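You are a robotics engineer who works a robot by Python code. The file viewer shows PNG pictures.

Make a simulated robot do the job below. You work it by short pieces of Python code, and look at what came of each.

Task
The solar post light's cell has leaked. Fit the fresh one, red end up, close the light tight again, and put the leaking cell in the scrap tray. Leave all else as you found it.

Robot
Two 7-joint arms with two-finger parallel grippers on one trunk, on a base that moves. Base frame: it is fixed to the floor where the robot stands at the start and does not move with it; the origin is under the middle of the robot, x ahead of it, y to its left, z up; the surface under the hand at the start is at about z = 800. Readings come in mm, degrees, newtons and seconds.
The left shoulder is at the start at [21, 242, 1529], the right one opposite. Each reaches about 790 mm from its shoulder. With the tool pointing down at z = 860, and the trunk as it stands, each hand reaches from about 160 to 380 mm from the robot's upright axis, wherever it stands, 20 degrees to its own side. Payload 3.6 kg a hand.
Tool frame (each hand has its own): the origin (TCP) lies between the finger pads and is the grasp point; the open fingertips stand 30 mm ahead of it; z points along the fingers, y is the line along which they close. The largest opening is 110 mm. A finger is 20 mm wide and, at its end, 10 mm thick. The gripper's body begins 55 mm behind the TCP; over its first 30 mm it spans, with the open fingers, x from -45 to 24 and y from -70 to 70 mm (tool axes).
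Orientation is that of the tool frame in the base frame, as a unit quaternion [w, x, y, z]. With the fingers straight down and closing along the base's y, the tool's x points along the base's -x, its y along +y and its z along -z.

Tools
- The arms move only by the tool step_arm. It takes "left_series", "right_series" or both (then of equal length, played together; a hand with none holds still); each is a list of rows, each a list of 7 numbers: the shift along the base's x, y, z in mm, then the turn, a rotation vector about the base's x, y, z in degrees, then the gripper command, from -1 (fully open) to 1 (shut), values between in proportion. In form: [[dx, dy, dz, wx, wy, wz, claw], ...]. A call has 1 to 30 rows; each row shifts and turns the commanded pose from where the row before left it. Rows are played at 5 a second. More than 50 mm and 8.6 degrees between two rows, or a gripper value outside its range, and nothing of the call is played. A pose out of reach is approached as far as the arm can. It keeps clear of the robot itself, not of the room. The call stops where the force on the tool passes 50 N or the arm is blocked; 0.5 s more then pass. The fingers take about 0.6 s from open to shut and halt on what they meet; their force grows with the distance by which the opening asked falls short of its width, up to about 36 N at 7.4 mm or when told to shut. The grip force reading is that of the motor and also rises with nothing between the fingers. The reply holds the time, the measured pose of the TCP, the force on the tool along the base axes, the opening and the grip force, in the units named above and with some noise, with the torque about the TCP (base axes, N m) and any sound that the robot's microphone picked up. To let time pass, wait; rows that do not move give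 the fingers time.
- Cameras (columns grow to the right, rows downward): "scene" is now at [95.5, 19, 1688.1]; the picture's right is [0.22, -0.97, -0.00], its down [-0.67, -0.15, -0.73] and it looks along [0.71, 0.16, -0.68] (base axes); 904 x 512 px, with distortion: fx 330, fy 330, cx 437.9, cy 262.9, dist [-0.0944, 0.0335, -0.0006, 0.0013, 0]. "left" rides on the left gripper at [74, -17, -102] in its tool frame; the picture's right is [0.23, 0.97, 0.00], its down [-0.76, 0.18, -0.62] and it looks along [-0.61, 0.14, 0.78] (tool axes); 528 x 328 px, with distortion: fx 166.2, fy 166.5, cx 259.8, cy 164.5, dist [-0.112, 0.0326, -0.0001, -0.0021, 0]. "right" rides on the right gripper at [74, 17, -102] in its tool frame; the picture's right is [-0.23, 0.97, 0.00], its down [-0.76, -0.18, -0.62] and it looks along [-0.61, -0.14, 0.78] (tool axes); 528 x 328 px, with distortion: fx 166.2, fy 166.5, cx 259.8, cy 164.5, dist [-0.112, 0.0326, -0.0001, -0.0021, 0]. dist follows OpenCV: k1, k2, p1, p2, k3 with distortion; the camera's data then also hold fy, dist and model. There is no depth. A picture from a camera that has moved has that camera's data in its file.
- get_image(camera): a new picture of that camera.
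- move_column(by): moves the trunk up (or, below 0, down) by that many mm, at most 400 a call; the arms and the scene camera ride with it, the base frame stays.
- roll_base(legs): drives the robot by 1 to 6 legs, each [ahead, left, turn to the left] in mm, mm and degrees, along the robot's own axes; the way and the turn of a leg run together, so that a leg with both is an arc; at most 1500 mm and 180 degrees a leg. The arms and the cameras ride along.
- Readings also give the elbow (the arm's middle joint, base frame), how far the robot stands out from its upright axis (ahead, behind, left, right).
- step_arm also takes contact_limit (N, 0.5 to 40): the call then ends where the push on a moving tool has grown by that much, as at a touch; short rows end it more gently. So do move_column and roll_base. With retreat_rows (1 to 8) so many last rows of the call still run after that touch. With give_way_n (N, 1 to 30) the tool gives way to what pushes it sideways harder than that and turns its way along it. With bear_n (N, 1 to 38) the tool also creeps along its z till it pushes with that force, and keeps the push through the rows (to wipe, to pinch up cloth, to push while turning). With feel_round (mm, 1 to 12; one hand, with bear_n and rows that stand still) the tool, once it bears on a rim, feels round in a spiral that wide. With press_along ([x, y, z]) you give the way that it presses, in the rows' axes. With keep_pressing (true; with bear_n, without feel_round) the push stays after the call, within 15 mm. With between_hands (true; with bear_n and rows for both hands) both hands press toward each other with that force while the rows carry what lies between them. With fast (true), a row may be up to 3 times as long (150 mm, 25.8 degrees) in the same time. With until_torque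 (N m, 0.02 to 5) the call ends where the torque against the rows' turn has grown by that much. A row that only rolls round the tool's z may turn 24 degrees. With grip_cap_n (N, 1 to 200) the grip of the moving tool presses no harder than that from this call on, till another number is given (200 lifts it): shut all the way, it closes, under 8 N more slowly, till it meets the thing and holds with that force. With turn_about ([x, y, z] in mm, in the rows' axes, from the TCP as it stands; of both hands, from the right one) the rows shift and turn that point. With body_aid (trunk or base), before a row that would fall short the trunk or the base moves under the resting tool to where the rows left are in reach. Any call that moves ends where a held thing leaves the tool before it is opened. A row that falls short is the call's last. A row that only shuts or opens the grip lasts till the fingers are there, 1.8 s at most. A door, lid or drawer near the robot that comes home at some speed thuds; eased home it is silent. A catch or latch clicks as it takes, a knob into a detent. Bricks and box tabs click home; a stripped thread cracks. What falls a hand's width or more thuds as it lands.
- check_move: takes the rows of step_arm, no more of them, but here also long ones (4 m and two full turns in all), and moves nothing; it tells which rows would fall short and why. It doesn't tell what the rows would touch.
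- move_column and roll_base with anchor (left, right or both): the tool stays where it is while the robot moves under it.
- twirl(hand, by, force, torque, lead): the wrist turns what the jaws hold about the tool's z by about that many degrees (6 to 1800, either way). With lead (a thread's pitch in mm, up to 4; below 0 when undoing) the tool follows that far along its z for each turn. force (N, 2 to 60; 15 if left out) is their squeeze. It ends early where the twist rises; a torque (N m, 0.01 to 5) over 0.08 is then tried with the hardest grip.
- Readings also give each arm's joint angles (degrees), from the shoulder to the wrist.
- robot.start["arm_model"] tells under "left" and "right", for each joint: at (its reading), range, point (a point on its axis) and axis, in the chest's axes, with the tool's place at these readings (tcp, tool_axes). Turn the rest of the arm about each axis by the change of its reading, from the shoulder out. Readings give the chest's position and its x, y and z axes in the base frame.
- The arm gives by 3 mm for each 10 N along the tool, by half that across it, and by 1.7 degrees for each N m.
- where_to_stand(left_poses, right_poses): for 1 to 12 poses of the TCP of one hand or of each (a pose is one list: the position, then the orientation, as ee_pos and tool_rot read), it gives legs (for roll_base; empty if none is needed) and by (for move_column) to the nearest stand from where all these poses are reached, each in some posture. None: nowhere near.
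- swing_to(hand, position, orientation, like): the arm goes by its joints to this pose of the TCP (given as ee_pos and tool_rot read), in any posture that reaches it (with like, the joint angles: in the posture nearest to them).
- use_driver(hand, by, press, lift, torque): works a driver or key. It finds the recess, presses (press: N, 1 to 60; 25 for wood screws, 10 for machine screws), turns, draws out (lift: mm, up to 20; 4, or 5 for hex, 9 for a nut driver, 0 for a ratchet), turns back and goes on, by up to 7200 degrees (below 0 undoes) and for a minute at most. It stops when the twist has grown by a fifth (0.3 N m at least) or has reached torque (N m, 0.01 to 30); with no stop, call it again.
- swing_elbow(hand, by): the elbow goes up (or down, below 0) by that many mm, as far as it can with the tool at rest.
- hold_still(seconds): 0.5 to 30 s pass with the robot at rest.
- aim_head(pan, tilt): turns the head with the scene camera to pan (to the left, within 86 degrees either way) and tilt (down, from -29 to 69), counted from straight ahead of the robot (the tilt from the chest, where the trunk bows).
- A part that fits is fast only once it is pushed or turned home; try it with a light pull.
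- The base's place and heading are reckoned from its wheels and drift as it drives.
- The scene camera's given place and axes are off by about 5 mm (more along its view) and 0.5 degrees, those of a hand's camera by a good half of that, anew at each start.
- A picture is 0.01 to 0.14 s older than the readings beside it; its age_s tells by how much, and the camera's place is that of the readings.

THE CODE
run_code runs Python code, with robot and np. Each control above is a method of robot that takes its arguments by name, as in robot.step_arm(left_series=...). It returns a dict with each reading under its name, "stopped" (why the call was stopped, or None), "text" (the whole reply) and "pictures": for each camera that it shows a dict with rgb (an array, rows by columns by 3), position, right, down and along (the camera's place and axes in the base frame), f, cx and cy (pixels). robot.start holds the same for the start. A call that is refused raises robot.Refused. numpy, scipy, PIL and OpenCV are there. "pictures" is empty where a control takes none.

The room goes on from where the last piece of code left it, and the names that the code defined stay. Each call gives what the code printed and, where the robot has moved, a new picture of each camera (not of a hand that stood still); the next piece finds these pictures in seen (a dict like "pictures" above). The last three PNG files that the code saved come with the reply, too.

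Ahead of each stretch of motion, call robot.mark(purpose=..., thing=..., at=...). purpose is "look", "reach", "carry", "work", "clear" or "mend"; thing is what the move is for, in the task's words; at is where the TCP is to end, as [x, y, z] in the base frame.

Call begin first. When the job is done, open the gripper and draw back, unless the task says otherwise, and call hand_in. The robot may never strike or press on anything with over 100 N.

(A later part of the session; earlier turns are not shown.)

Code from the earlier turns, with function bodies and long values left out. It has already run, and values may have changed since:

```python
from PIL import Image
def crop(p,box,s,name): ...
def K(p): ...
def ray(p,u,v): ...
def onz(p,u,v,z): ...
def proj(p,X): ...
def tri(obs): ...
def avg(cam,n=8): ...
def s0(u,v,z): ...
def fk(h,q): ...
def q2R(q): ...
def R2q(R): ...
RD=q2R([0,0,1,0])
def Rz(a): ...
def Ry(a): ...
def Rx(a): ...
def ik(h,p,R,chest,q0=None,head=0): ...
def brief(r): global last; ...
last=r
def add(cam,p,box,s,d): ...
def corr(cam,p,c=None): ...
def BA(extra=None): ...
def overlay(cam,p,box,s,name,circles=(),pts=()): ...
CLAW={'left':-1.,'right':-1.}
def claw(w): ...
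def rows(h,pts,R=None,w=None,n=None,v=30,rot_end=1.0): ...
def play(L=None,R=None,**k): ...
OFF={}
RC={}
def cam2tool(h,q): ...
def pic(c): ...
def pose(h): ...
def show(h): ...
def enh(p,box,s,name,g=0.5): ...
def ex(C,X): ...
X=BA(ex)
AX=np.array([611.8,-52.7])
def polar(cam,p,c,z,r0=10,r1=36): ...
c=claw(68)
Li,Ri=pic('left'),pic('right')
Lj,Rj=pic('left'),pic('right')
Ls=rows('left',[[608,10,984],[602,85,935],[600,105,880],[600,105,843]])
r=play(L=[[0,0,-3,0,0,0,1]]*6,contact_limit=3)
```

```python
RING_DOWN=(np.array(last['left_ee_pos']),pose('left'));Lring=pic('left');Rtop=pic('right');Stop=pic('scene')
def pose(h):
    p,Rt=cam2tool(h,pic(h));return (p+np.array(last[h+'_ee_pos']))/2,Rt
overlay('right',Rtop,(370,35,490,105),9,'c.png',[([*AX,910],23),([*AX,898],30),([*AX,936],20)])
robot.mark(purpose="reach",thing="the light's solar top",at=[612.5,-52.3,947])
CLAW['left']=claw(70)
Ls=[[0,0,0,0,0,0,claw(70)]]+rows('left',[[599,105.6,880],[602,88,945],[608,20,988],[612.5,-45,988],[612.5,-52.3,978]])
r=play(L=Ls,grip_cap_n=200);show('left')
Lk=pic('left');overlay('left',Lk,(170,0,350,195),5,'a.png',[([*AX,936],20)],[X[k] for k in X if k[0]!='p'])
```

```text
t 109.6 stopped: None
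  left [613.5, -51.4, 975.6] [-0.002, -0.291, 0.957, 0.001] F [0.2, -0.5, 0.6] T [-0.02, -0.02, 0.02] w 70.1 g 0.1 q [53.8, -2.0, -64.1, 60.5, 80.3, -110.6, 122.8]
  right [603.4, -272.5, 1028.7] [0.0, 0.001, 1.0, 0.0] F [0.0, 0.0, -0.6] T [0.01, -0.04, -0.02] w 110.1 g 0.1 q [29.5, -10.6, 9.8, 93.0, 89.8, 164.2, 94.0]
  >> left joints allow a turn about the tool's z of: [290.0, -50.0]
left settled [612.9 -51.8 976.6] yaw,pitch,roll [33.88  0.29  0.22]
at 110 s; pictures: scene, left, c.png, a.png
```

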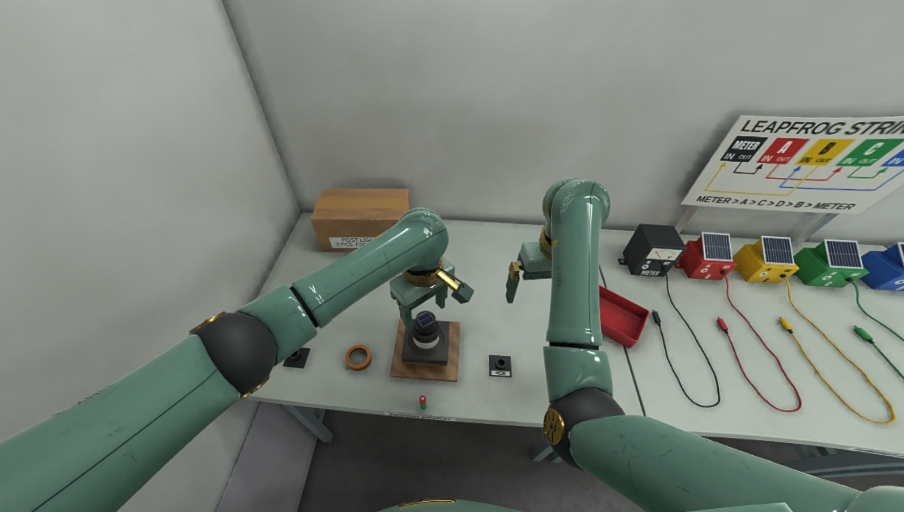

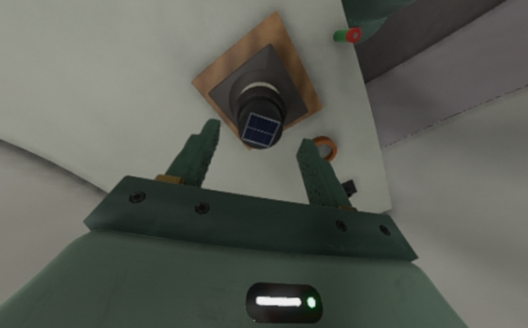

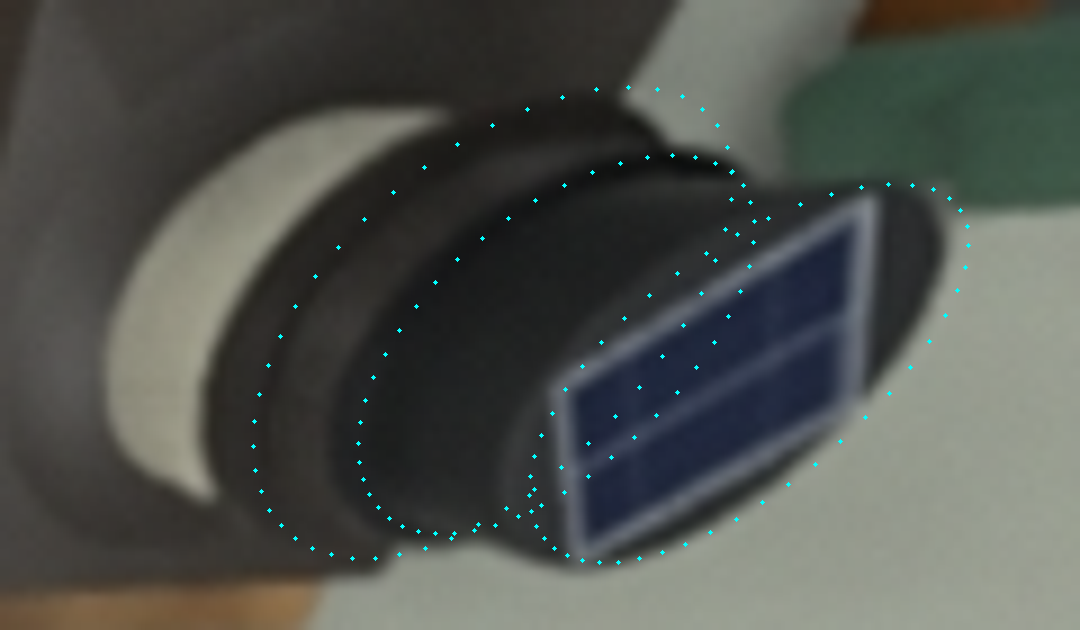

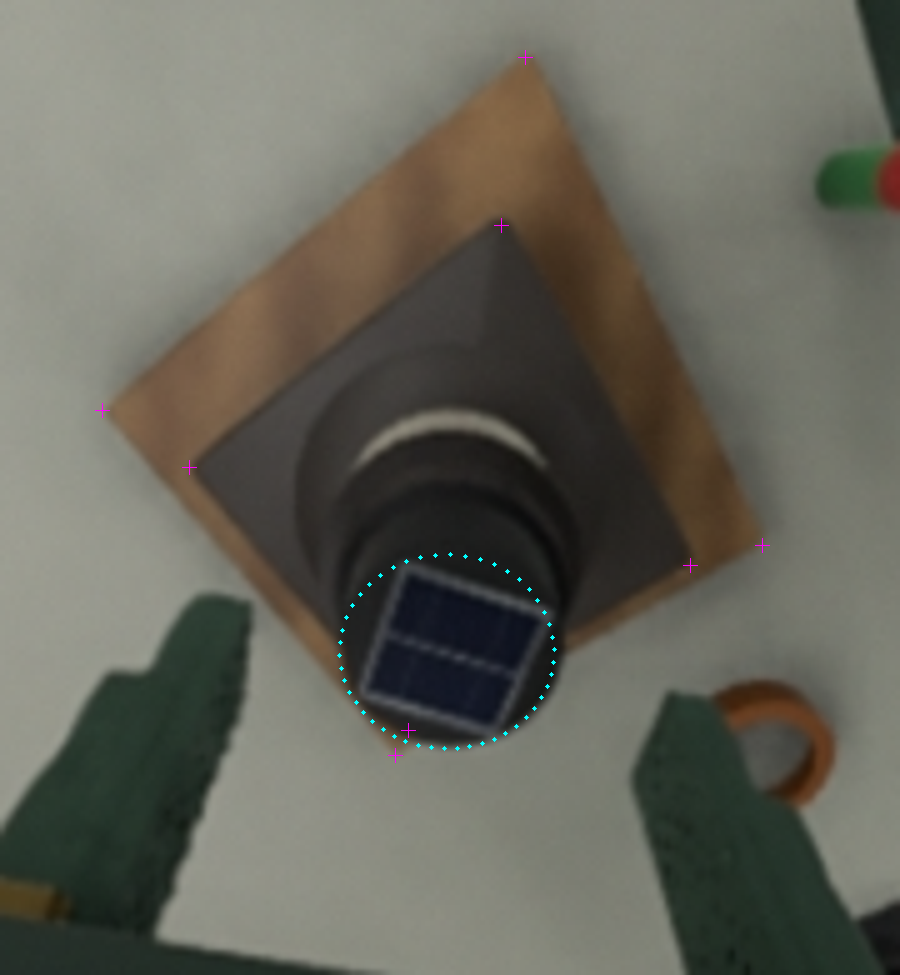

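```python
r=play(L=rows('left',[612.3,-52,948],w=54,n=3)+[[0,0,0,0,0,0,1]]*2);show('left')
TOP_SEAT=(np.array(last['left_ee_pos']),pose('left'));Lseat=pic('left');Rseat=pic('right')
robot.mark(purpose="carry",thing="the light's solar top",at=[612,120,1000])
r=play(L=[[0,0,d,0,0,0,1] for d in (3,5,8,10,10,8,4)]);show('left')
Ll,Rl=pic('left'),pic('right')
enh(Rl,(340,0,528,120),6,'b.png',.7)
Image.fromarray(np.hstack([enh(p,(215,70,305,185),7,None) for p in (Lseat,Ll)])).save('a.png')
```

```text
t 111.8 stopped: None
  left [614.6, -51.9, 948.5] [0.0, -0.291, 0.957, 0.003] F [0.2, 0.5, -0.3] T [0.02, 0.0, -0.02] w 40.5 g 36.3 q [52.6, -3.7, -64.9, 54.8, 76.0, -104.5, 117.8]
  right [603.4, -272.4, 1028.7] [0.0, 0.001, 1.0, 0.0] F [0.1, -0.3, 0.5] T [0.01, -0.03, -0.01] w 110.1 g 0.1 q [29.5, -10.6, 9.8, 93.0, 89.8, 164.2, 94.0]
  >> left joints allow a turn about the tool's z of: [290.0, -60.0]
left settled [614.3 -52.3 949.5] yaw,pitch,roll [33.88  0.07  0.19]
t 113.5 stopped: None
  left [614.2, -53.3, 995.9] [0.0, -0.291, 0.957, 0.002] F [0.2, 0.4, -0.2] T [-0.02, 0.0, 0.01] w 40.5 g 35.6 q [54.8, -1.9, -63.0, 62.7, 82.6, -114.8, 125.8]
  right [603.4, -272.3, 1028.7] [0.0, 0.001, 1.0, 0.0] F [0.1, -0.1, -0.4] T [0.01, 0.01, 0.02] w 110.1 g 0.0 q [29.5, -10.6, 9.8, 93.0, 89.8, 164.2, 94.0]
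  >> left joints allow a turn about the tool's z of: [290.0, -50.0]
left settled [614.2 -53.7 995.6] yaw,pitch,roll [33.97  0.05  0.24]
at 114 s; pictures: scene, left, b.png, a.png
```

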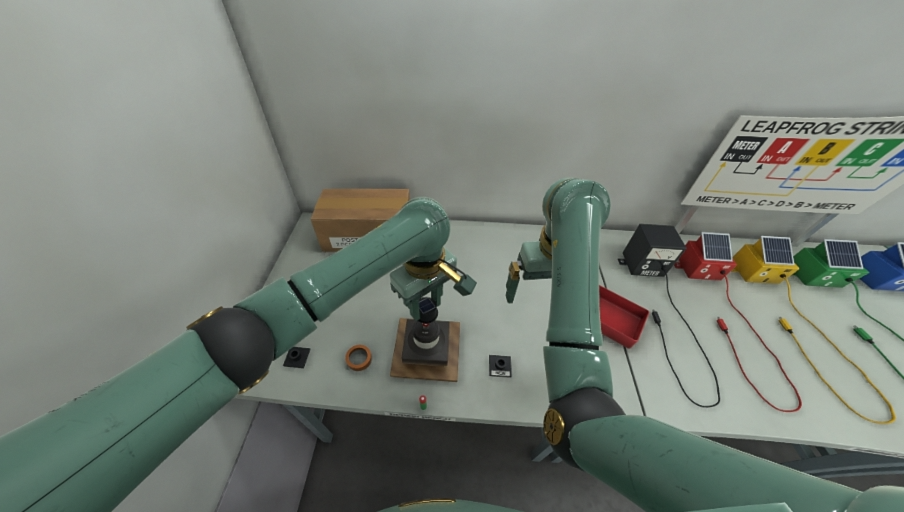

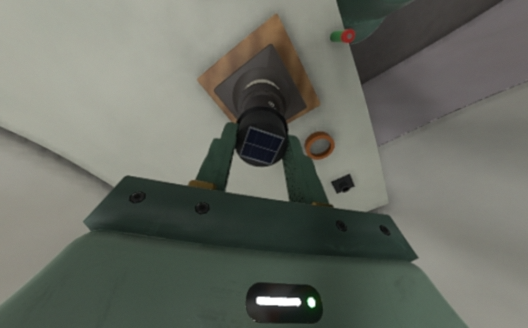

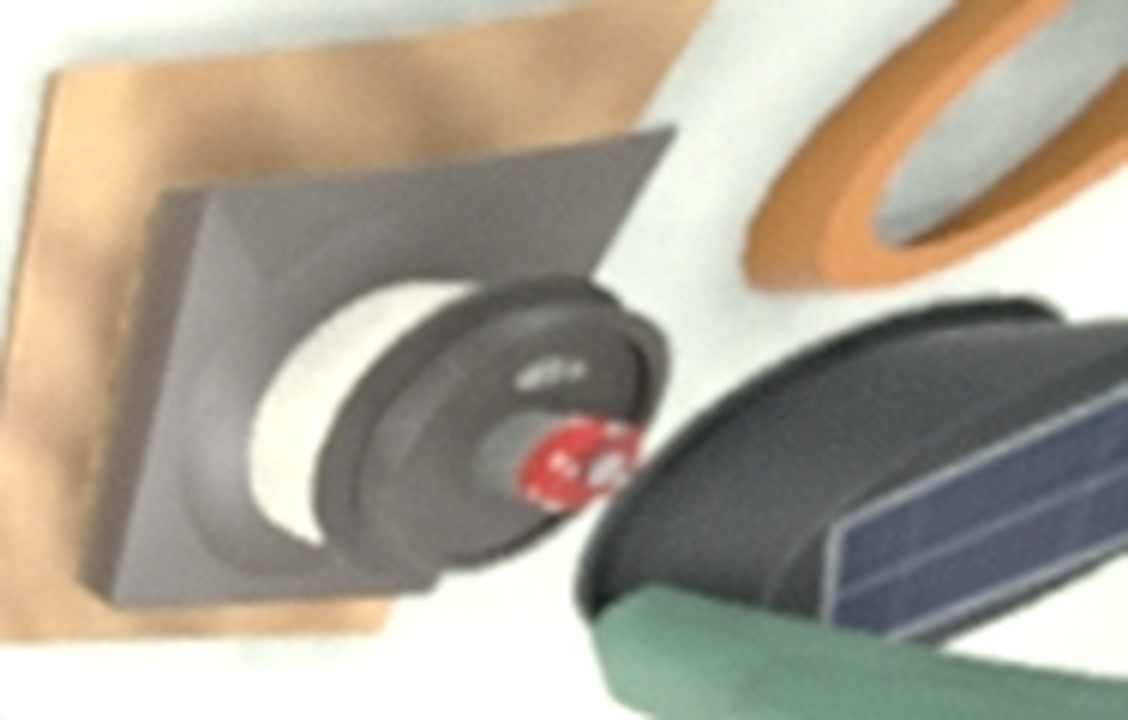

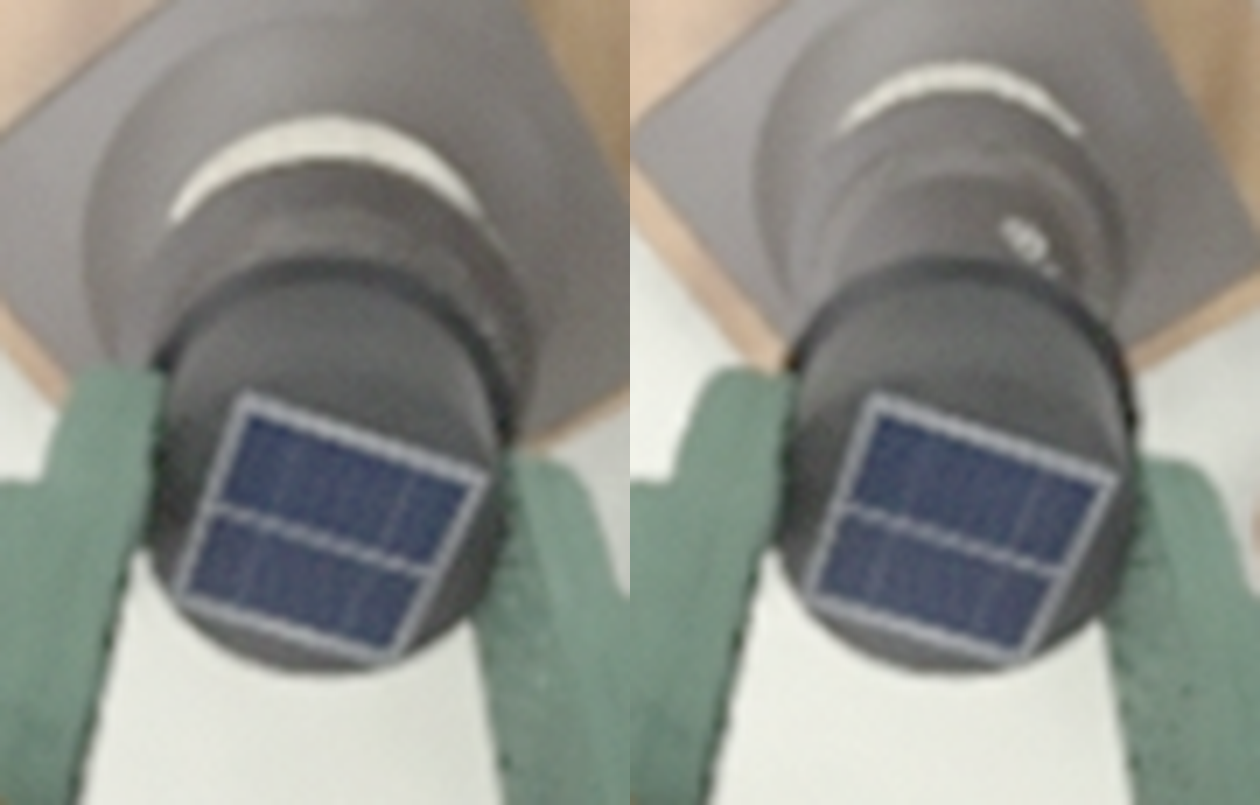

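```python
RR=Rz(30)@RD
n=12
Ls=rows('left',[605,170,990],Rz(-2)@RD,n=8)+[[0,0,0,0,0,0,1]]*(n-8)
Rs=rows('right',[[608,-160,1010],[611.8,-52.7,985]],RR,w=36,n=n)
print(robot.check_move(left_series=Ls,right_series=Rs)['text'])
```

```text
every row is in reach
at 114 s; pictures: scene
```

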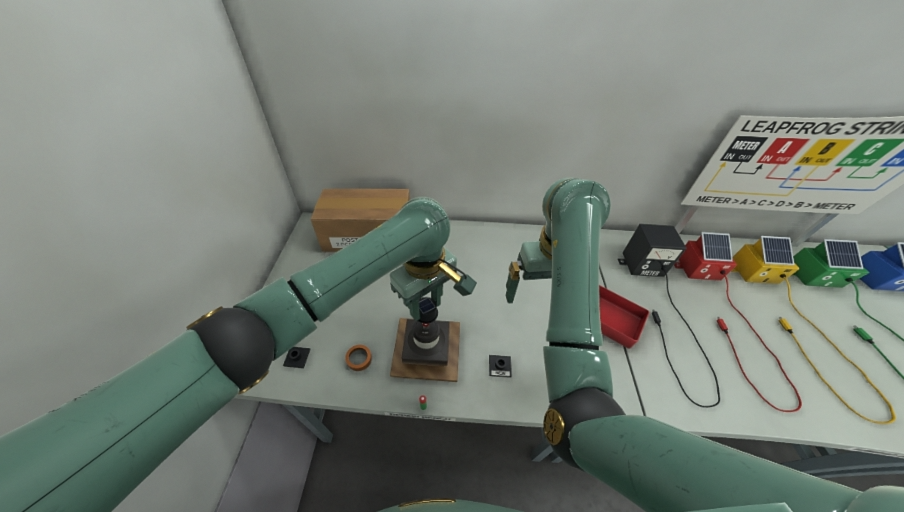

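```python
robot.mark(purpose="carry",thing="the light's solar top",at=[605,170,990])
r=play(L=Ls[:8])
Lm,Rm,Sm=pic('left'),pic('right'),pic('scene')
robot.mark(purpose="reach",thing="leaking cell",at=[611.8,-52.7,942])
r=play(R=rows('right',[[608,-160,1010],[611.8,-52.7,980]],RR,w=36,n=9));show('right')
Ln,Rn=pic('left'),pic('right')
overlay('right',Rm,(370,35,490,105),9,'b.png',[([*AX,908],23),([*AX,925],7),([*AX,900],7)])
overlay('right',Rn,(180,10,350,175),6,'a.png',[([*AX,908],23),([*AX,925],7)],[X[k] for k in X if k[0]!='p'])
Image.fromarray(np.hstack([enh(Lm,(40,60,130,150),7,None,.7),enh(Sm,(395,300,458,363),10,None,.7)])).save('c.png')
```

```text
t 115.6 stopped: None
  left [603.7, 173.0, 991.1] [0.0, 0.017, 1.0, -0.003] F [-1.0, -0.1, -0.5] T [0.0, 0.02, -0.01] w 40.5 g 36.3 q [46.3, 32.8, -55.4, 88.5, 90.9, -114.3, 78.5]
  right [603.3, -272.3, 1028.8] [0.0, 0.001, 1.0, 0.0] F [0.9, -0.2, 0.0] T [0.0, 0.01, 0.03] w 110.1 g 0.1 q [29.5, -10.6, 9.8, 93.0, 89.8, 164.2, 93.9]
  >> left joints allow a turn about the tool's z of: [250.0, -90.0]
t 118.1 stopped: None
  left [604.0, 173.1, 991.3] [0.0, 0.017, 1.0, -0.002] F [0.3, 0.4, -0.7] T [-0.01, -0.03, 0.02] w 40.5 g 35.7 q [46.3, 32.8, -55.4, 88.4, 90.8, -114.2, 78.5]
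  right [613.5, -53.1, 977.4] [-0.001, -0.262, 0.965, -0.001] F [-0.1, -0.1, 0.2] T [0.02, -0.01, 0.01] w 36.2 g 0.0 q [35.6, -14.7, -24.4, 66.5, 135.6, 129.2, 131.9]
  >> right joints allow a turn about the tool's z of: [0.0, -320.0]
right settled [613.2 -52.5 978.5] yaw,pitch,roll [30.23  0.17 -0.07]
at 118 s; pictures: scene, right, left, b.png, a.png, c.png
```

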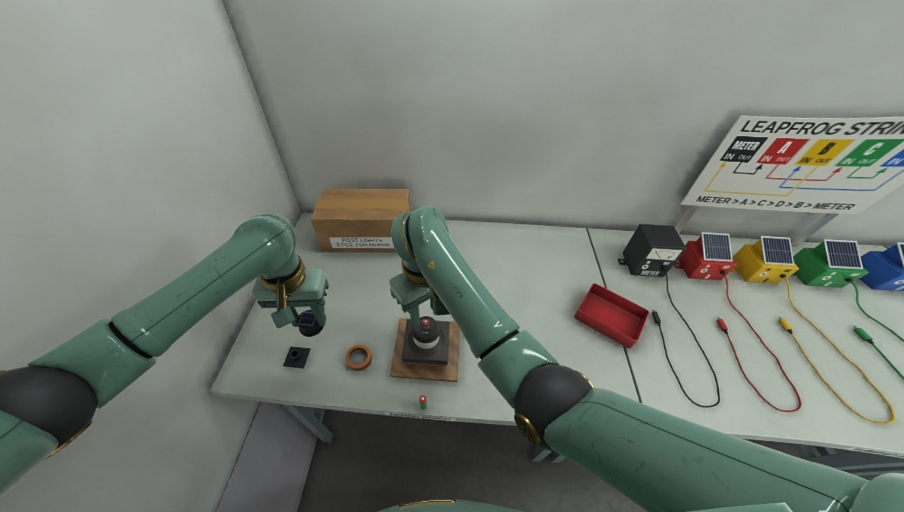

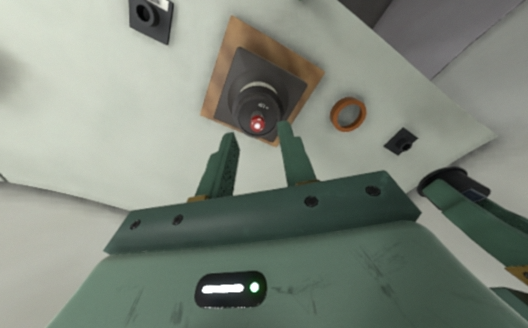

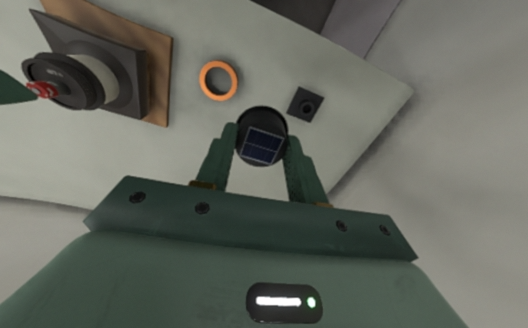

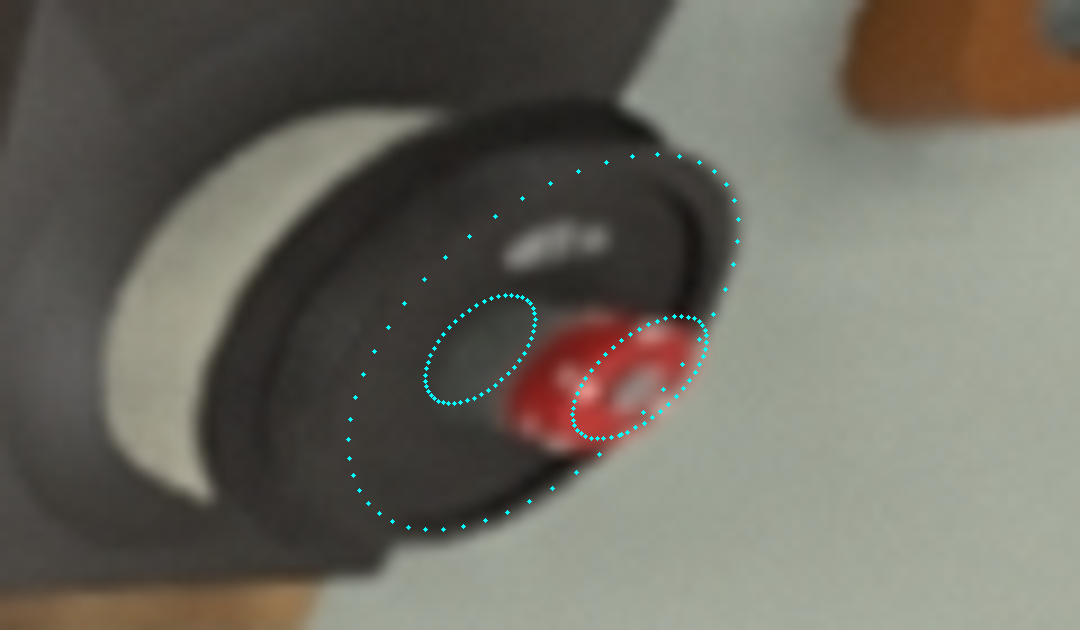

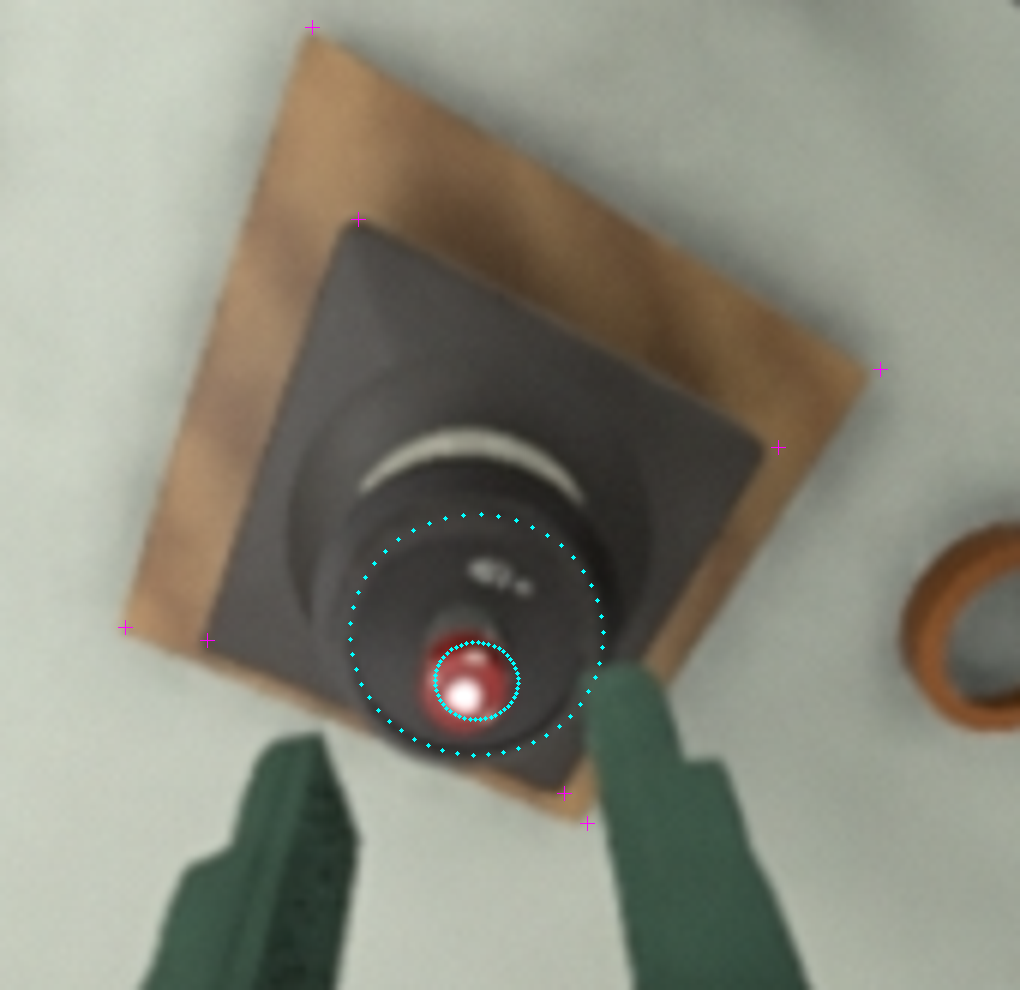

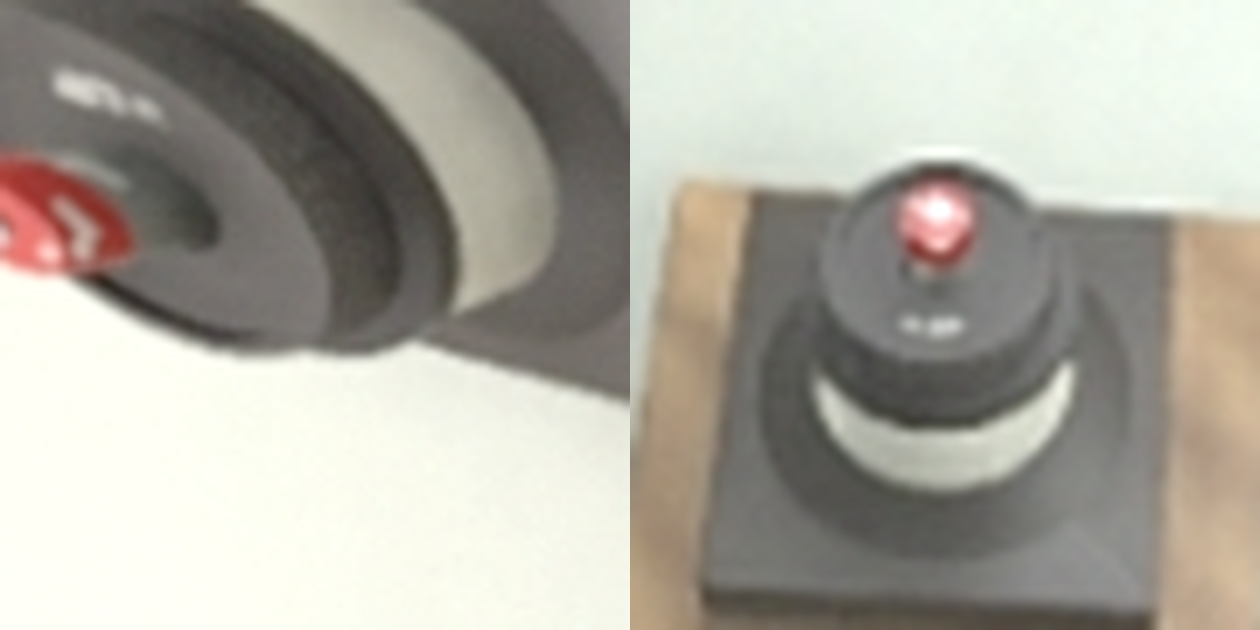

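```python
def px(box,s,u,v): return box[0]+u/s-.5,box[1]+v/s-.5
print(tri([(corr('right',Rm),*px((370,35),9,638,388)),(corr('right',Rn),*px((180,10),6,463,695)),(corr('scene',Sm),*px((395,300),10,307,207)),(corr('left',Lm),*px((40,60),7,0,235))]))
def tool_cam(h,p,c=None):
    q=dict(p);q['position']=OFF[h];q['right'],q['down'],q['along']=RC[h].T;return corr(h,q,c)
TR=tool_cam('right',Rn);TL=tool_cam('left',Lk)
print('right tips',onz(TR,*px((180,10),6,322,735),30),onz(TR,*px((180,10),6,600,665),30),onz(TR,*px((180,10),6,360,835),30))
print('left tips',onz(TL,*px((170,0),5,250,600),30),onz(TL,*px((170,0),5,672,692),30),onz(TL,*px((170,0),5,632,775),30))
for z in (926,928,930): print('cell nub in tool',z,onz(TR,*px((180,10),6,463,695),978.5-z))
enh(Ln,(0,40,130,130),8,'a.png',.7)
enh(Rn,(225,75,295,150),12,'b.png',.5)
```

```text
(array([613.9, -53.4, 926.2]), [1.3, 0.9, 0.3, 1.0])
right tips [  9.11165121 -21.50384724  30.        ] [10.57885146 20.0140043  30.        ] [ -8.89541481 -21.30696519  30.        ]
left tips [  9.40264069 -35.67664735  30.        ] [ 9.31111328 38.61662413 30.        ] [-9.22840075 37.97666499 30.        ]
cell nub in tool 926 [ 0.26864851 -2.67808929 52.5       ]
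cell nub in tool 928 [ 1.17562658 -2.42586656 50.5       ]
cell nub in tool 930 [ 2.08260466 -2.17364383 48.5       ]
at 118 s; pictures: a.png, b.png
```

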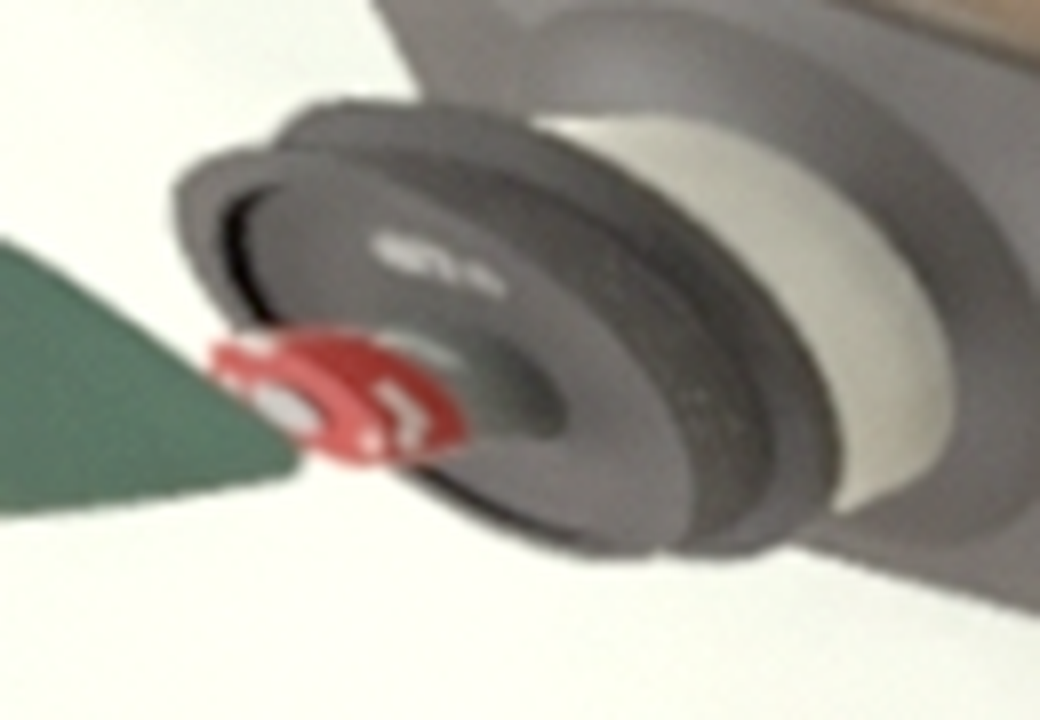

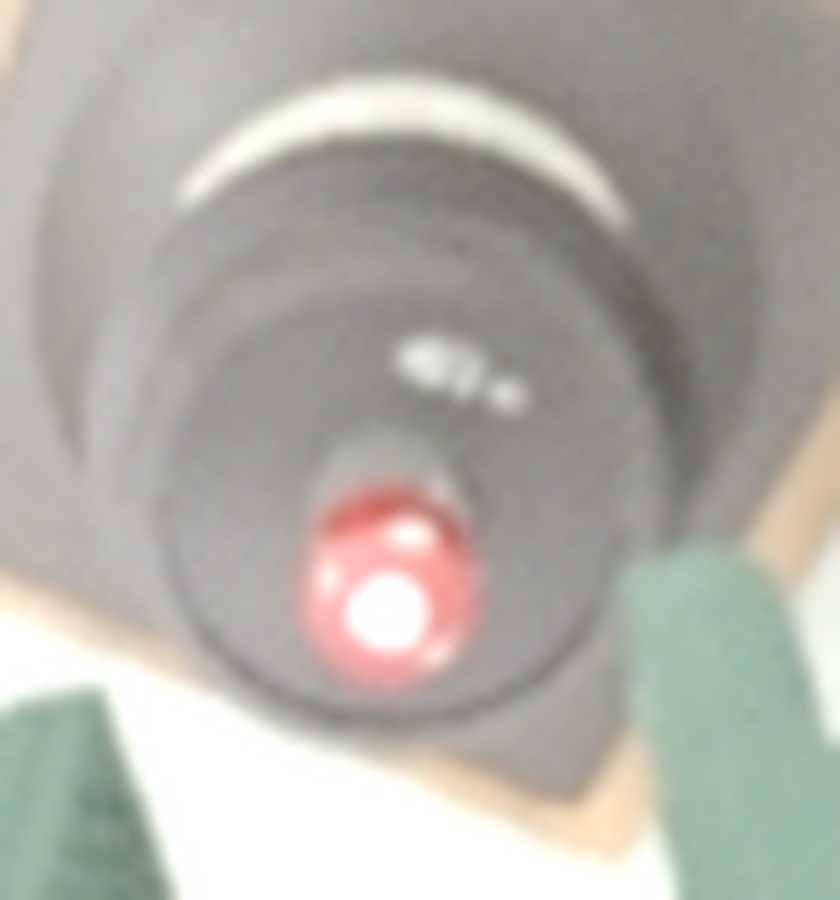

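```python
p,Rt=pose('right')
r=play(R=rows('right',[p[0]+1,p[1]-1.6,941.5],w=30,n=4));show('right')
Ro=pic('right')
r=play(R=[[0,0,0,0,0,0,1]]*2,grip_cap_n=25);show('right')
CELL_SEAT=(np.array(last['right_ee_pos']),pose('right'));Rcell,Lcell=pic('right'),pic('left')
enh(Lcell,(0,40,130,130),8,'a.png',.7)
Image.fromarray(np.hstack([enh(p,(220,80,295,165),9,None) for p in (Ro,Rcell)])).save('b.png')
```

```text
t 119.5 stopped: None
  left [604.1, 173.2, 991.3] [0.0, 0.017, 1.0, -0.004] F [-0.4, 0.1, -0.2] T [0.01, 0.0, 0.02] w 40.5 g 36.2 q [46.4, 32.8, -55.4, 88.5, 91.0, -114.3, 78.6]
  right [612.9, -52.7, 941.7] [-0.001, -0.262, 0.965, 0.0] F [-0.1, 0.3, -0.3] T [-0.02, -0.02, -0.01] w 31.1 g 0.0 q [35.1, -14.3, -24.8, 60.4, 142.4, 118.5, 138.2]
  >> right joints allow a turn about the tool's z of: [0.0, -320.0]
right settled [613.2 -53.  941.5] yaw,pitch,roll [ 3.017e+01  2.500e-01 -2.000e-02]
t 120.8 stopped: None
  left [604.1, 173.4, 991.2] [0.0, 0.017, 1.0, -0.004] F [0.1, -0.5, 0.8] T [0.02, 0.03, -0.01] w 40.5 g 35.8 q [46.4, 32.8, -55.4, 88.5, 90.9, -114.4, 78.6]
  right [613.5, -53.1, 940.1] [-0.002, -0.261, 0.965, 0.002] F [-0.4, 2.4, -0.3] T [0.05, -0.01, 0.05] w 12.8 g 23.1 q [35.2, -14.4, -24.5, 60.1, 142.5, 118.3, 138.1]
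  >> right joints allow a turn about the tool's z of: [0.0, -320.0]
right settled [613.7 -52.9 941.1] yaw,pitch,roll [30.23  0.26  0.12]
at 121 s; pictures: scene, right, a.png, b.png
```

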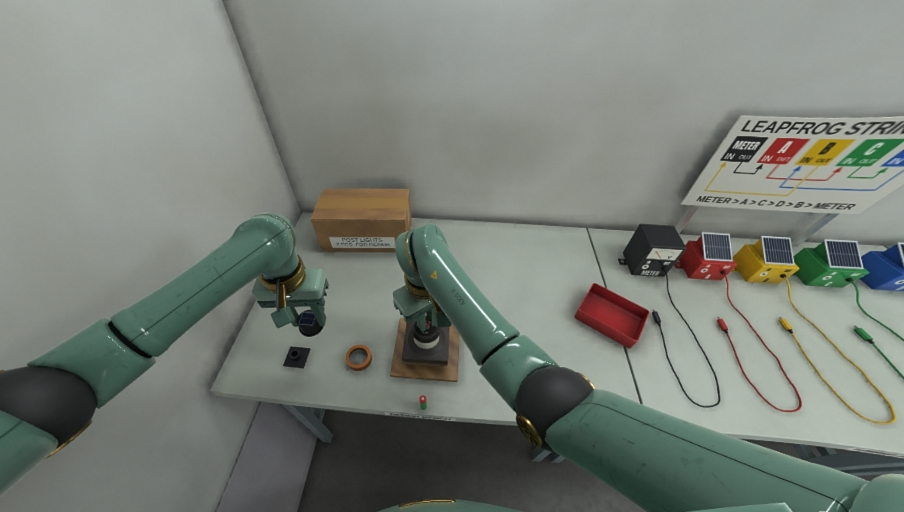

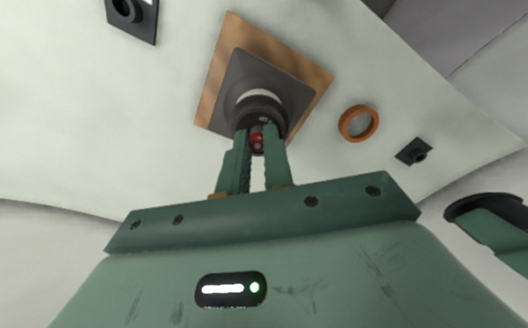

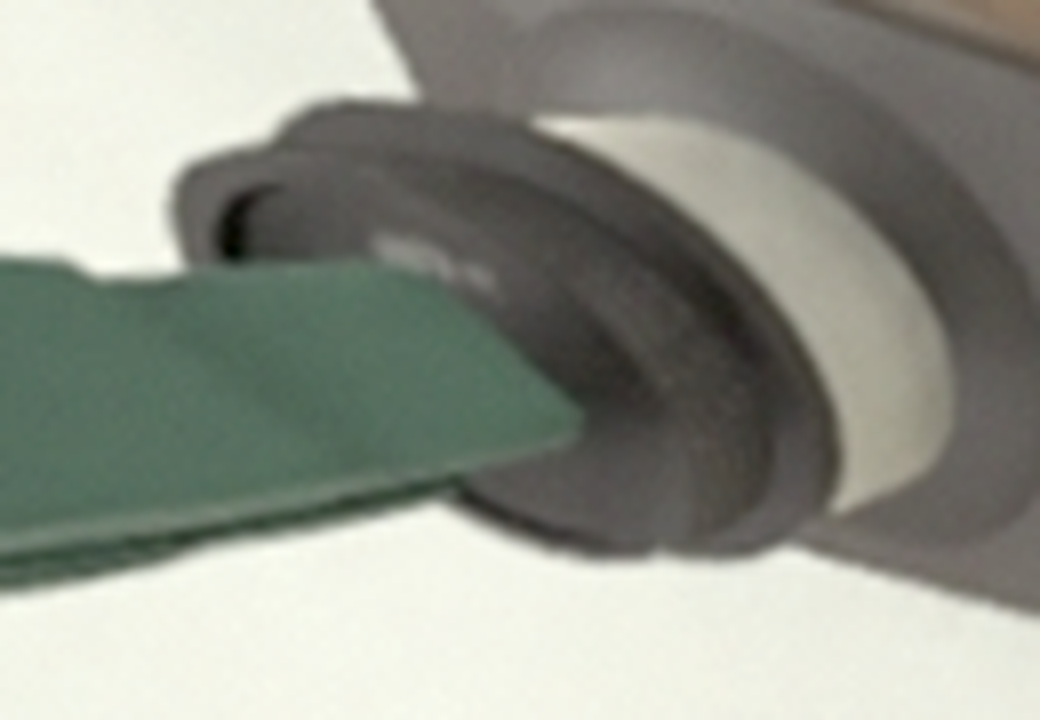

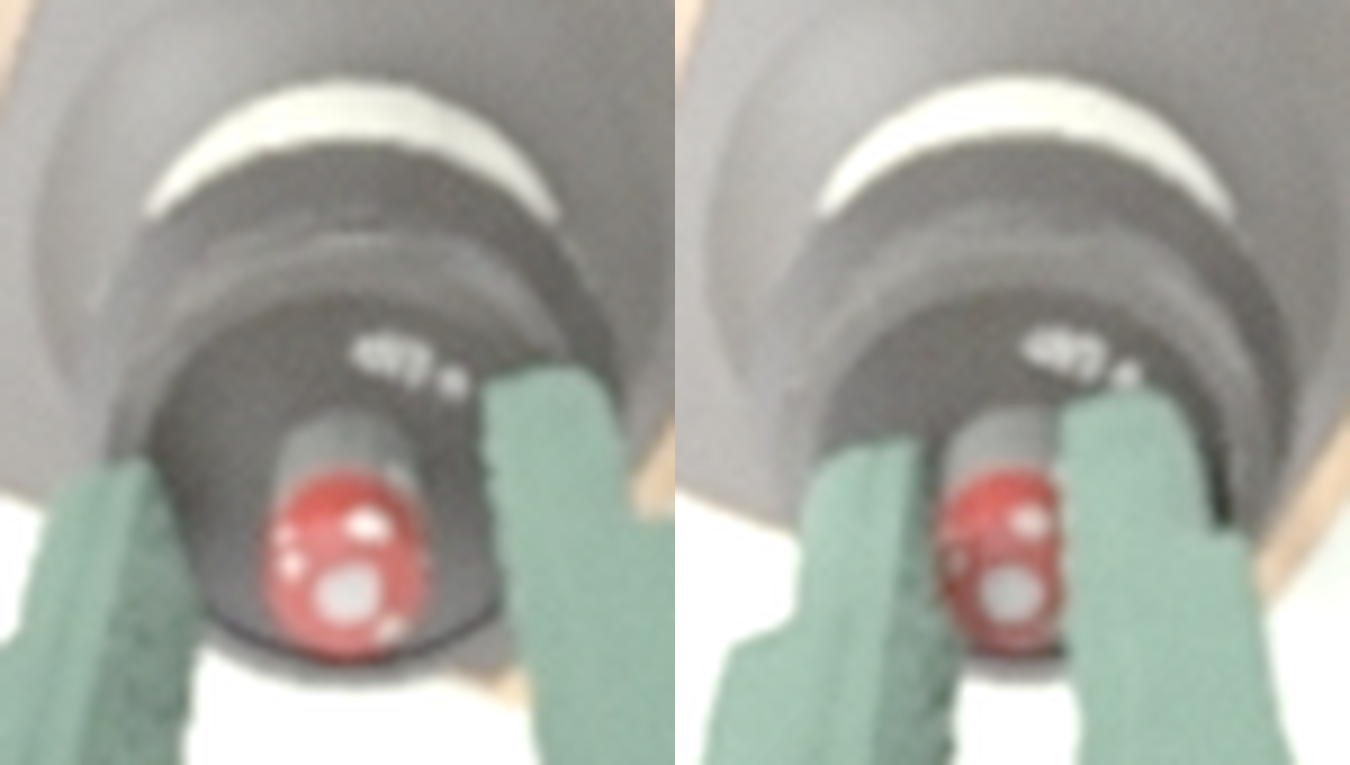

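```python
robot.mark(purpose="carry",thing="leaking cell",at=[635,-505,865])
r=play(R=[[0,0.4,2,0,0,0,1],[0,0.3,4,0,0,0,1]]+[[0,0,5,0,0,0,1]]*8,contact_limit=4);show('right')
Lp,Rp,Sp=pic('left'),pic('right'),pic('scene')
enh(Lp,(0,0,180,135),6,'a.png',.7)
enh(Rp,(220,70,295,165),9,'b.png')
crop(Sp,(560,270,670,360),9,'c.png')
```

```text
t 123.3 stopped: None
  left [604.1, 173.2, 991.2] [0.0, 0.017, 1.0, -0.003] F [-0.3, 0.1, 0.0] T [-0.02, 0.0, 0.0] w 40.5 g 36.4 q [46.4, 32.8, -55.4, 88.5, 90.9, -114.3, 78.6]
  right [613.6, -52.8, 987.9] [-0.002, -0.261, 0.965, 0.001] F [-0.5, 0.2, -0.3] T [0.0, -0.02, -0.01] w 12.8 g 23.3 q [37.7, -11.6, -29.3, 67.8, 140.4, 131.7, 134.0]
  >> right joints allow a turn about the tool's z of: [20.0, -320.0]
right settled [614.1 -53.1 988.5] yaw,pitch,roll [3.02e+01 1.50e-01 3.00e-02]
at 123 s; pictures: scene, right, a.png, b.png, c.png
```

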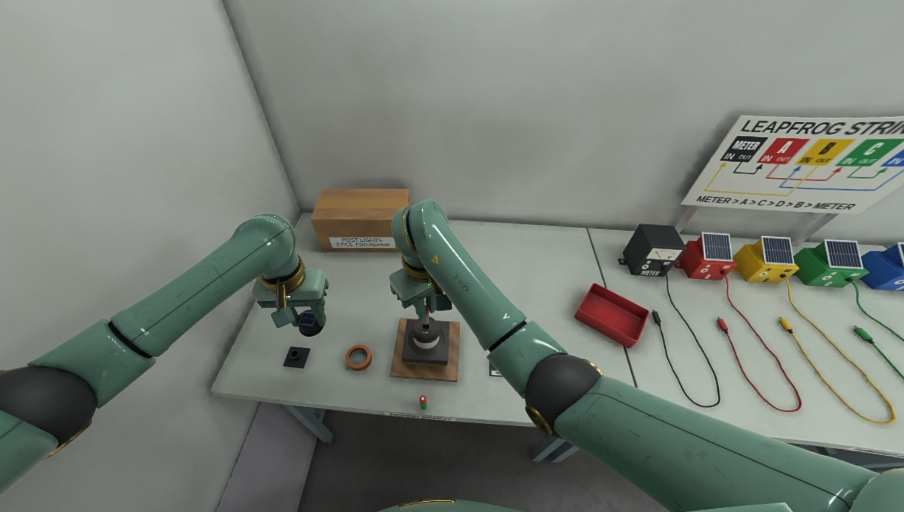

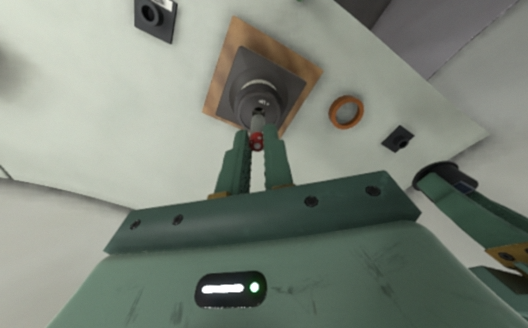

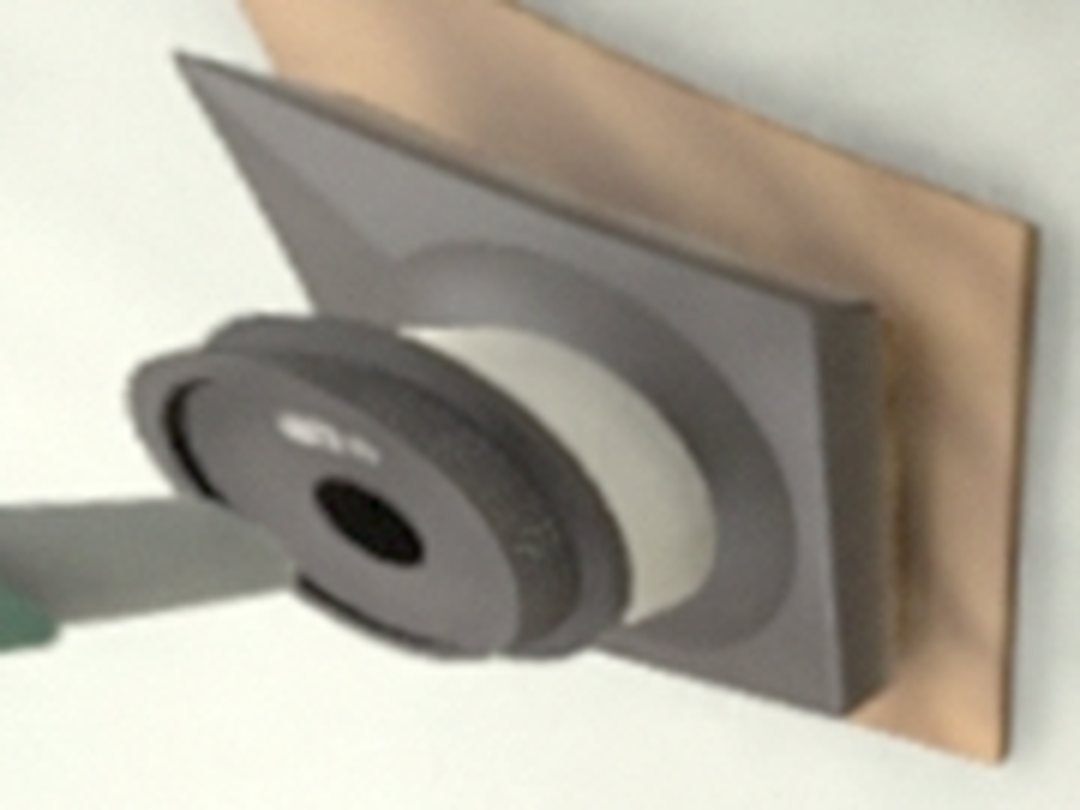

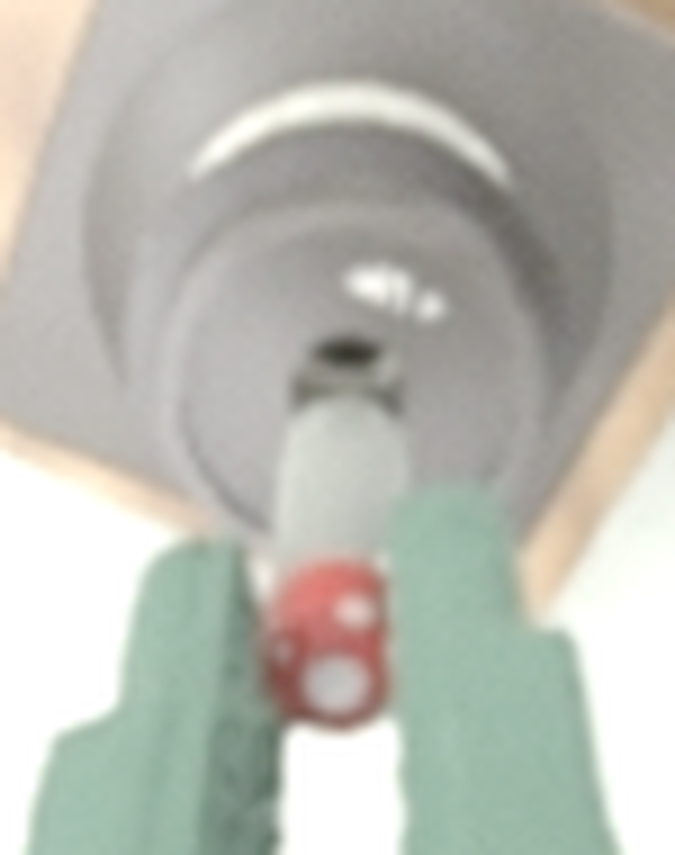

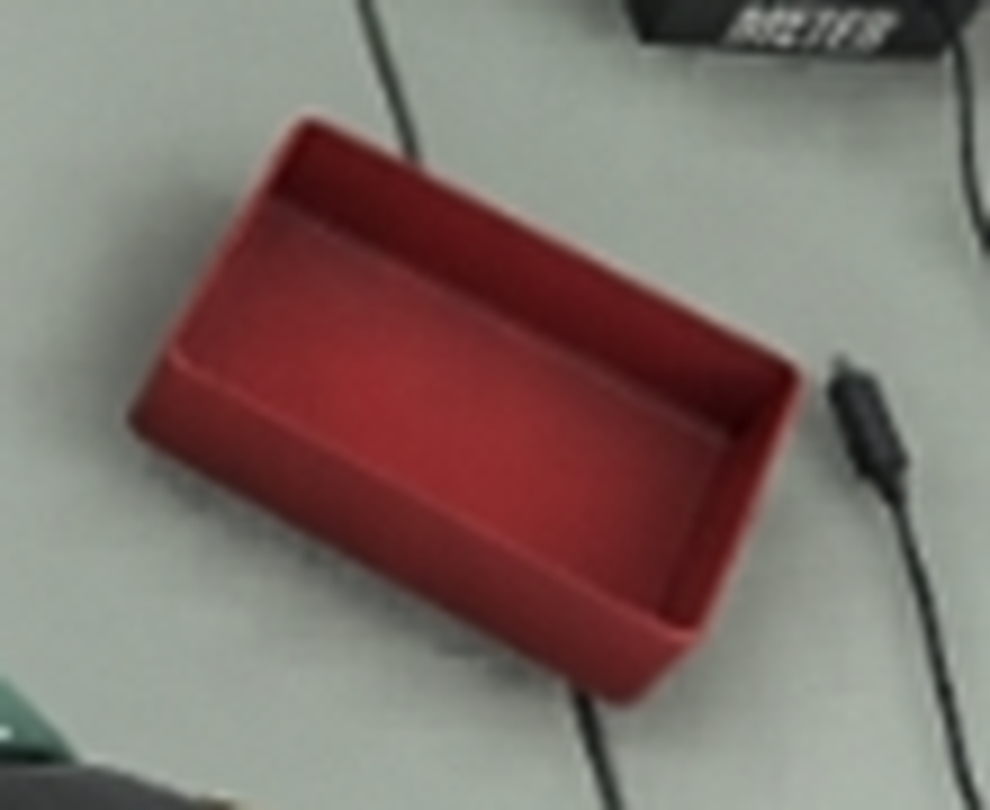

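```python
CELL_UP=(np.array(last['right_ee_pos']),pose('right'))
Sc=corr('scene',Sp)
print([onz(Sc,*px((560,270),9,*q),800).round() for q in [(130,427),(622,708)]])
for z in (835,845,855):
    c=np.array([onz(Sc,*px((560,270),9,*q),z) for q in [(172,350),(692,637),(802,374),(307,117)]]);print(z,c[:,:2].round().tolist(),c.mean(0).round())
for tgt in ([645,-505,868],[645,-485,868]):
    Rs=rows('right',[[620,-200,990],[640,-440,965],[tgt[0],tgt[1],925],tgt],Rz(0)@RD)
    print(tgt,len(Rs),robot.check_move(right_series=Rs)['text'])
```

```text
[array([ 667., -435.,  800.]), array([ 567., -539.,  800.])]
835 [[670.0, -437.0], [569.0, -543.0], [644.0, -615.0], [746.0, -508.0]] [ 657. -526.  835.]
845 [[663.0, -431.0], [564.0, -536.0], [638.0, -606.0], [738.0, -501.0]] [ 651. -519.  845.]
855 [[657.0, -425.0], [559.0, -529.0], [632.0, -598.0], [731.0, -494.0]] [ 645. -512.  855.]
[645, -505, 868] 21 right hand would fall short: row 21 (row 21: the arm is stretched; short by 5.0 mm and 0.0 degrees; the last pose is in reach with the trunk moved by -100.0 mm; with body_aid the robot looks for a place from which the rows are in reach)
[645, -485, 868] 21 every row is in reach
at 123 s; pictures: scene
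```

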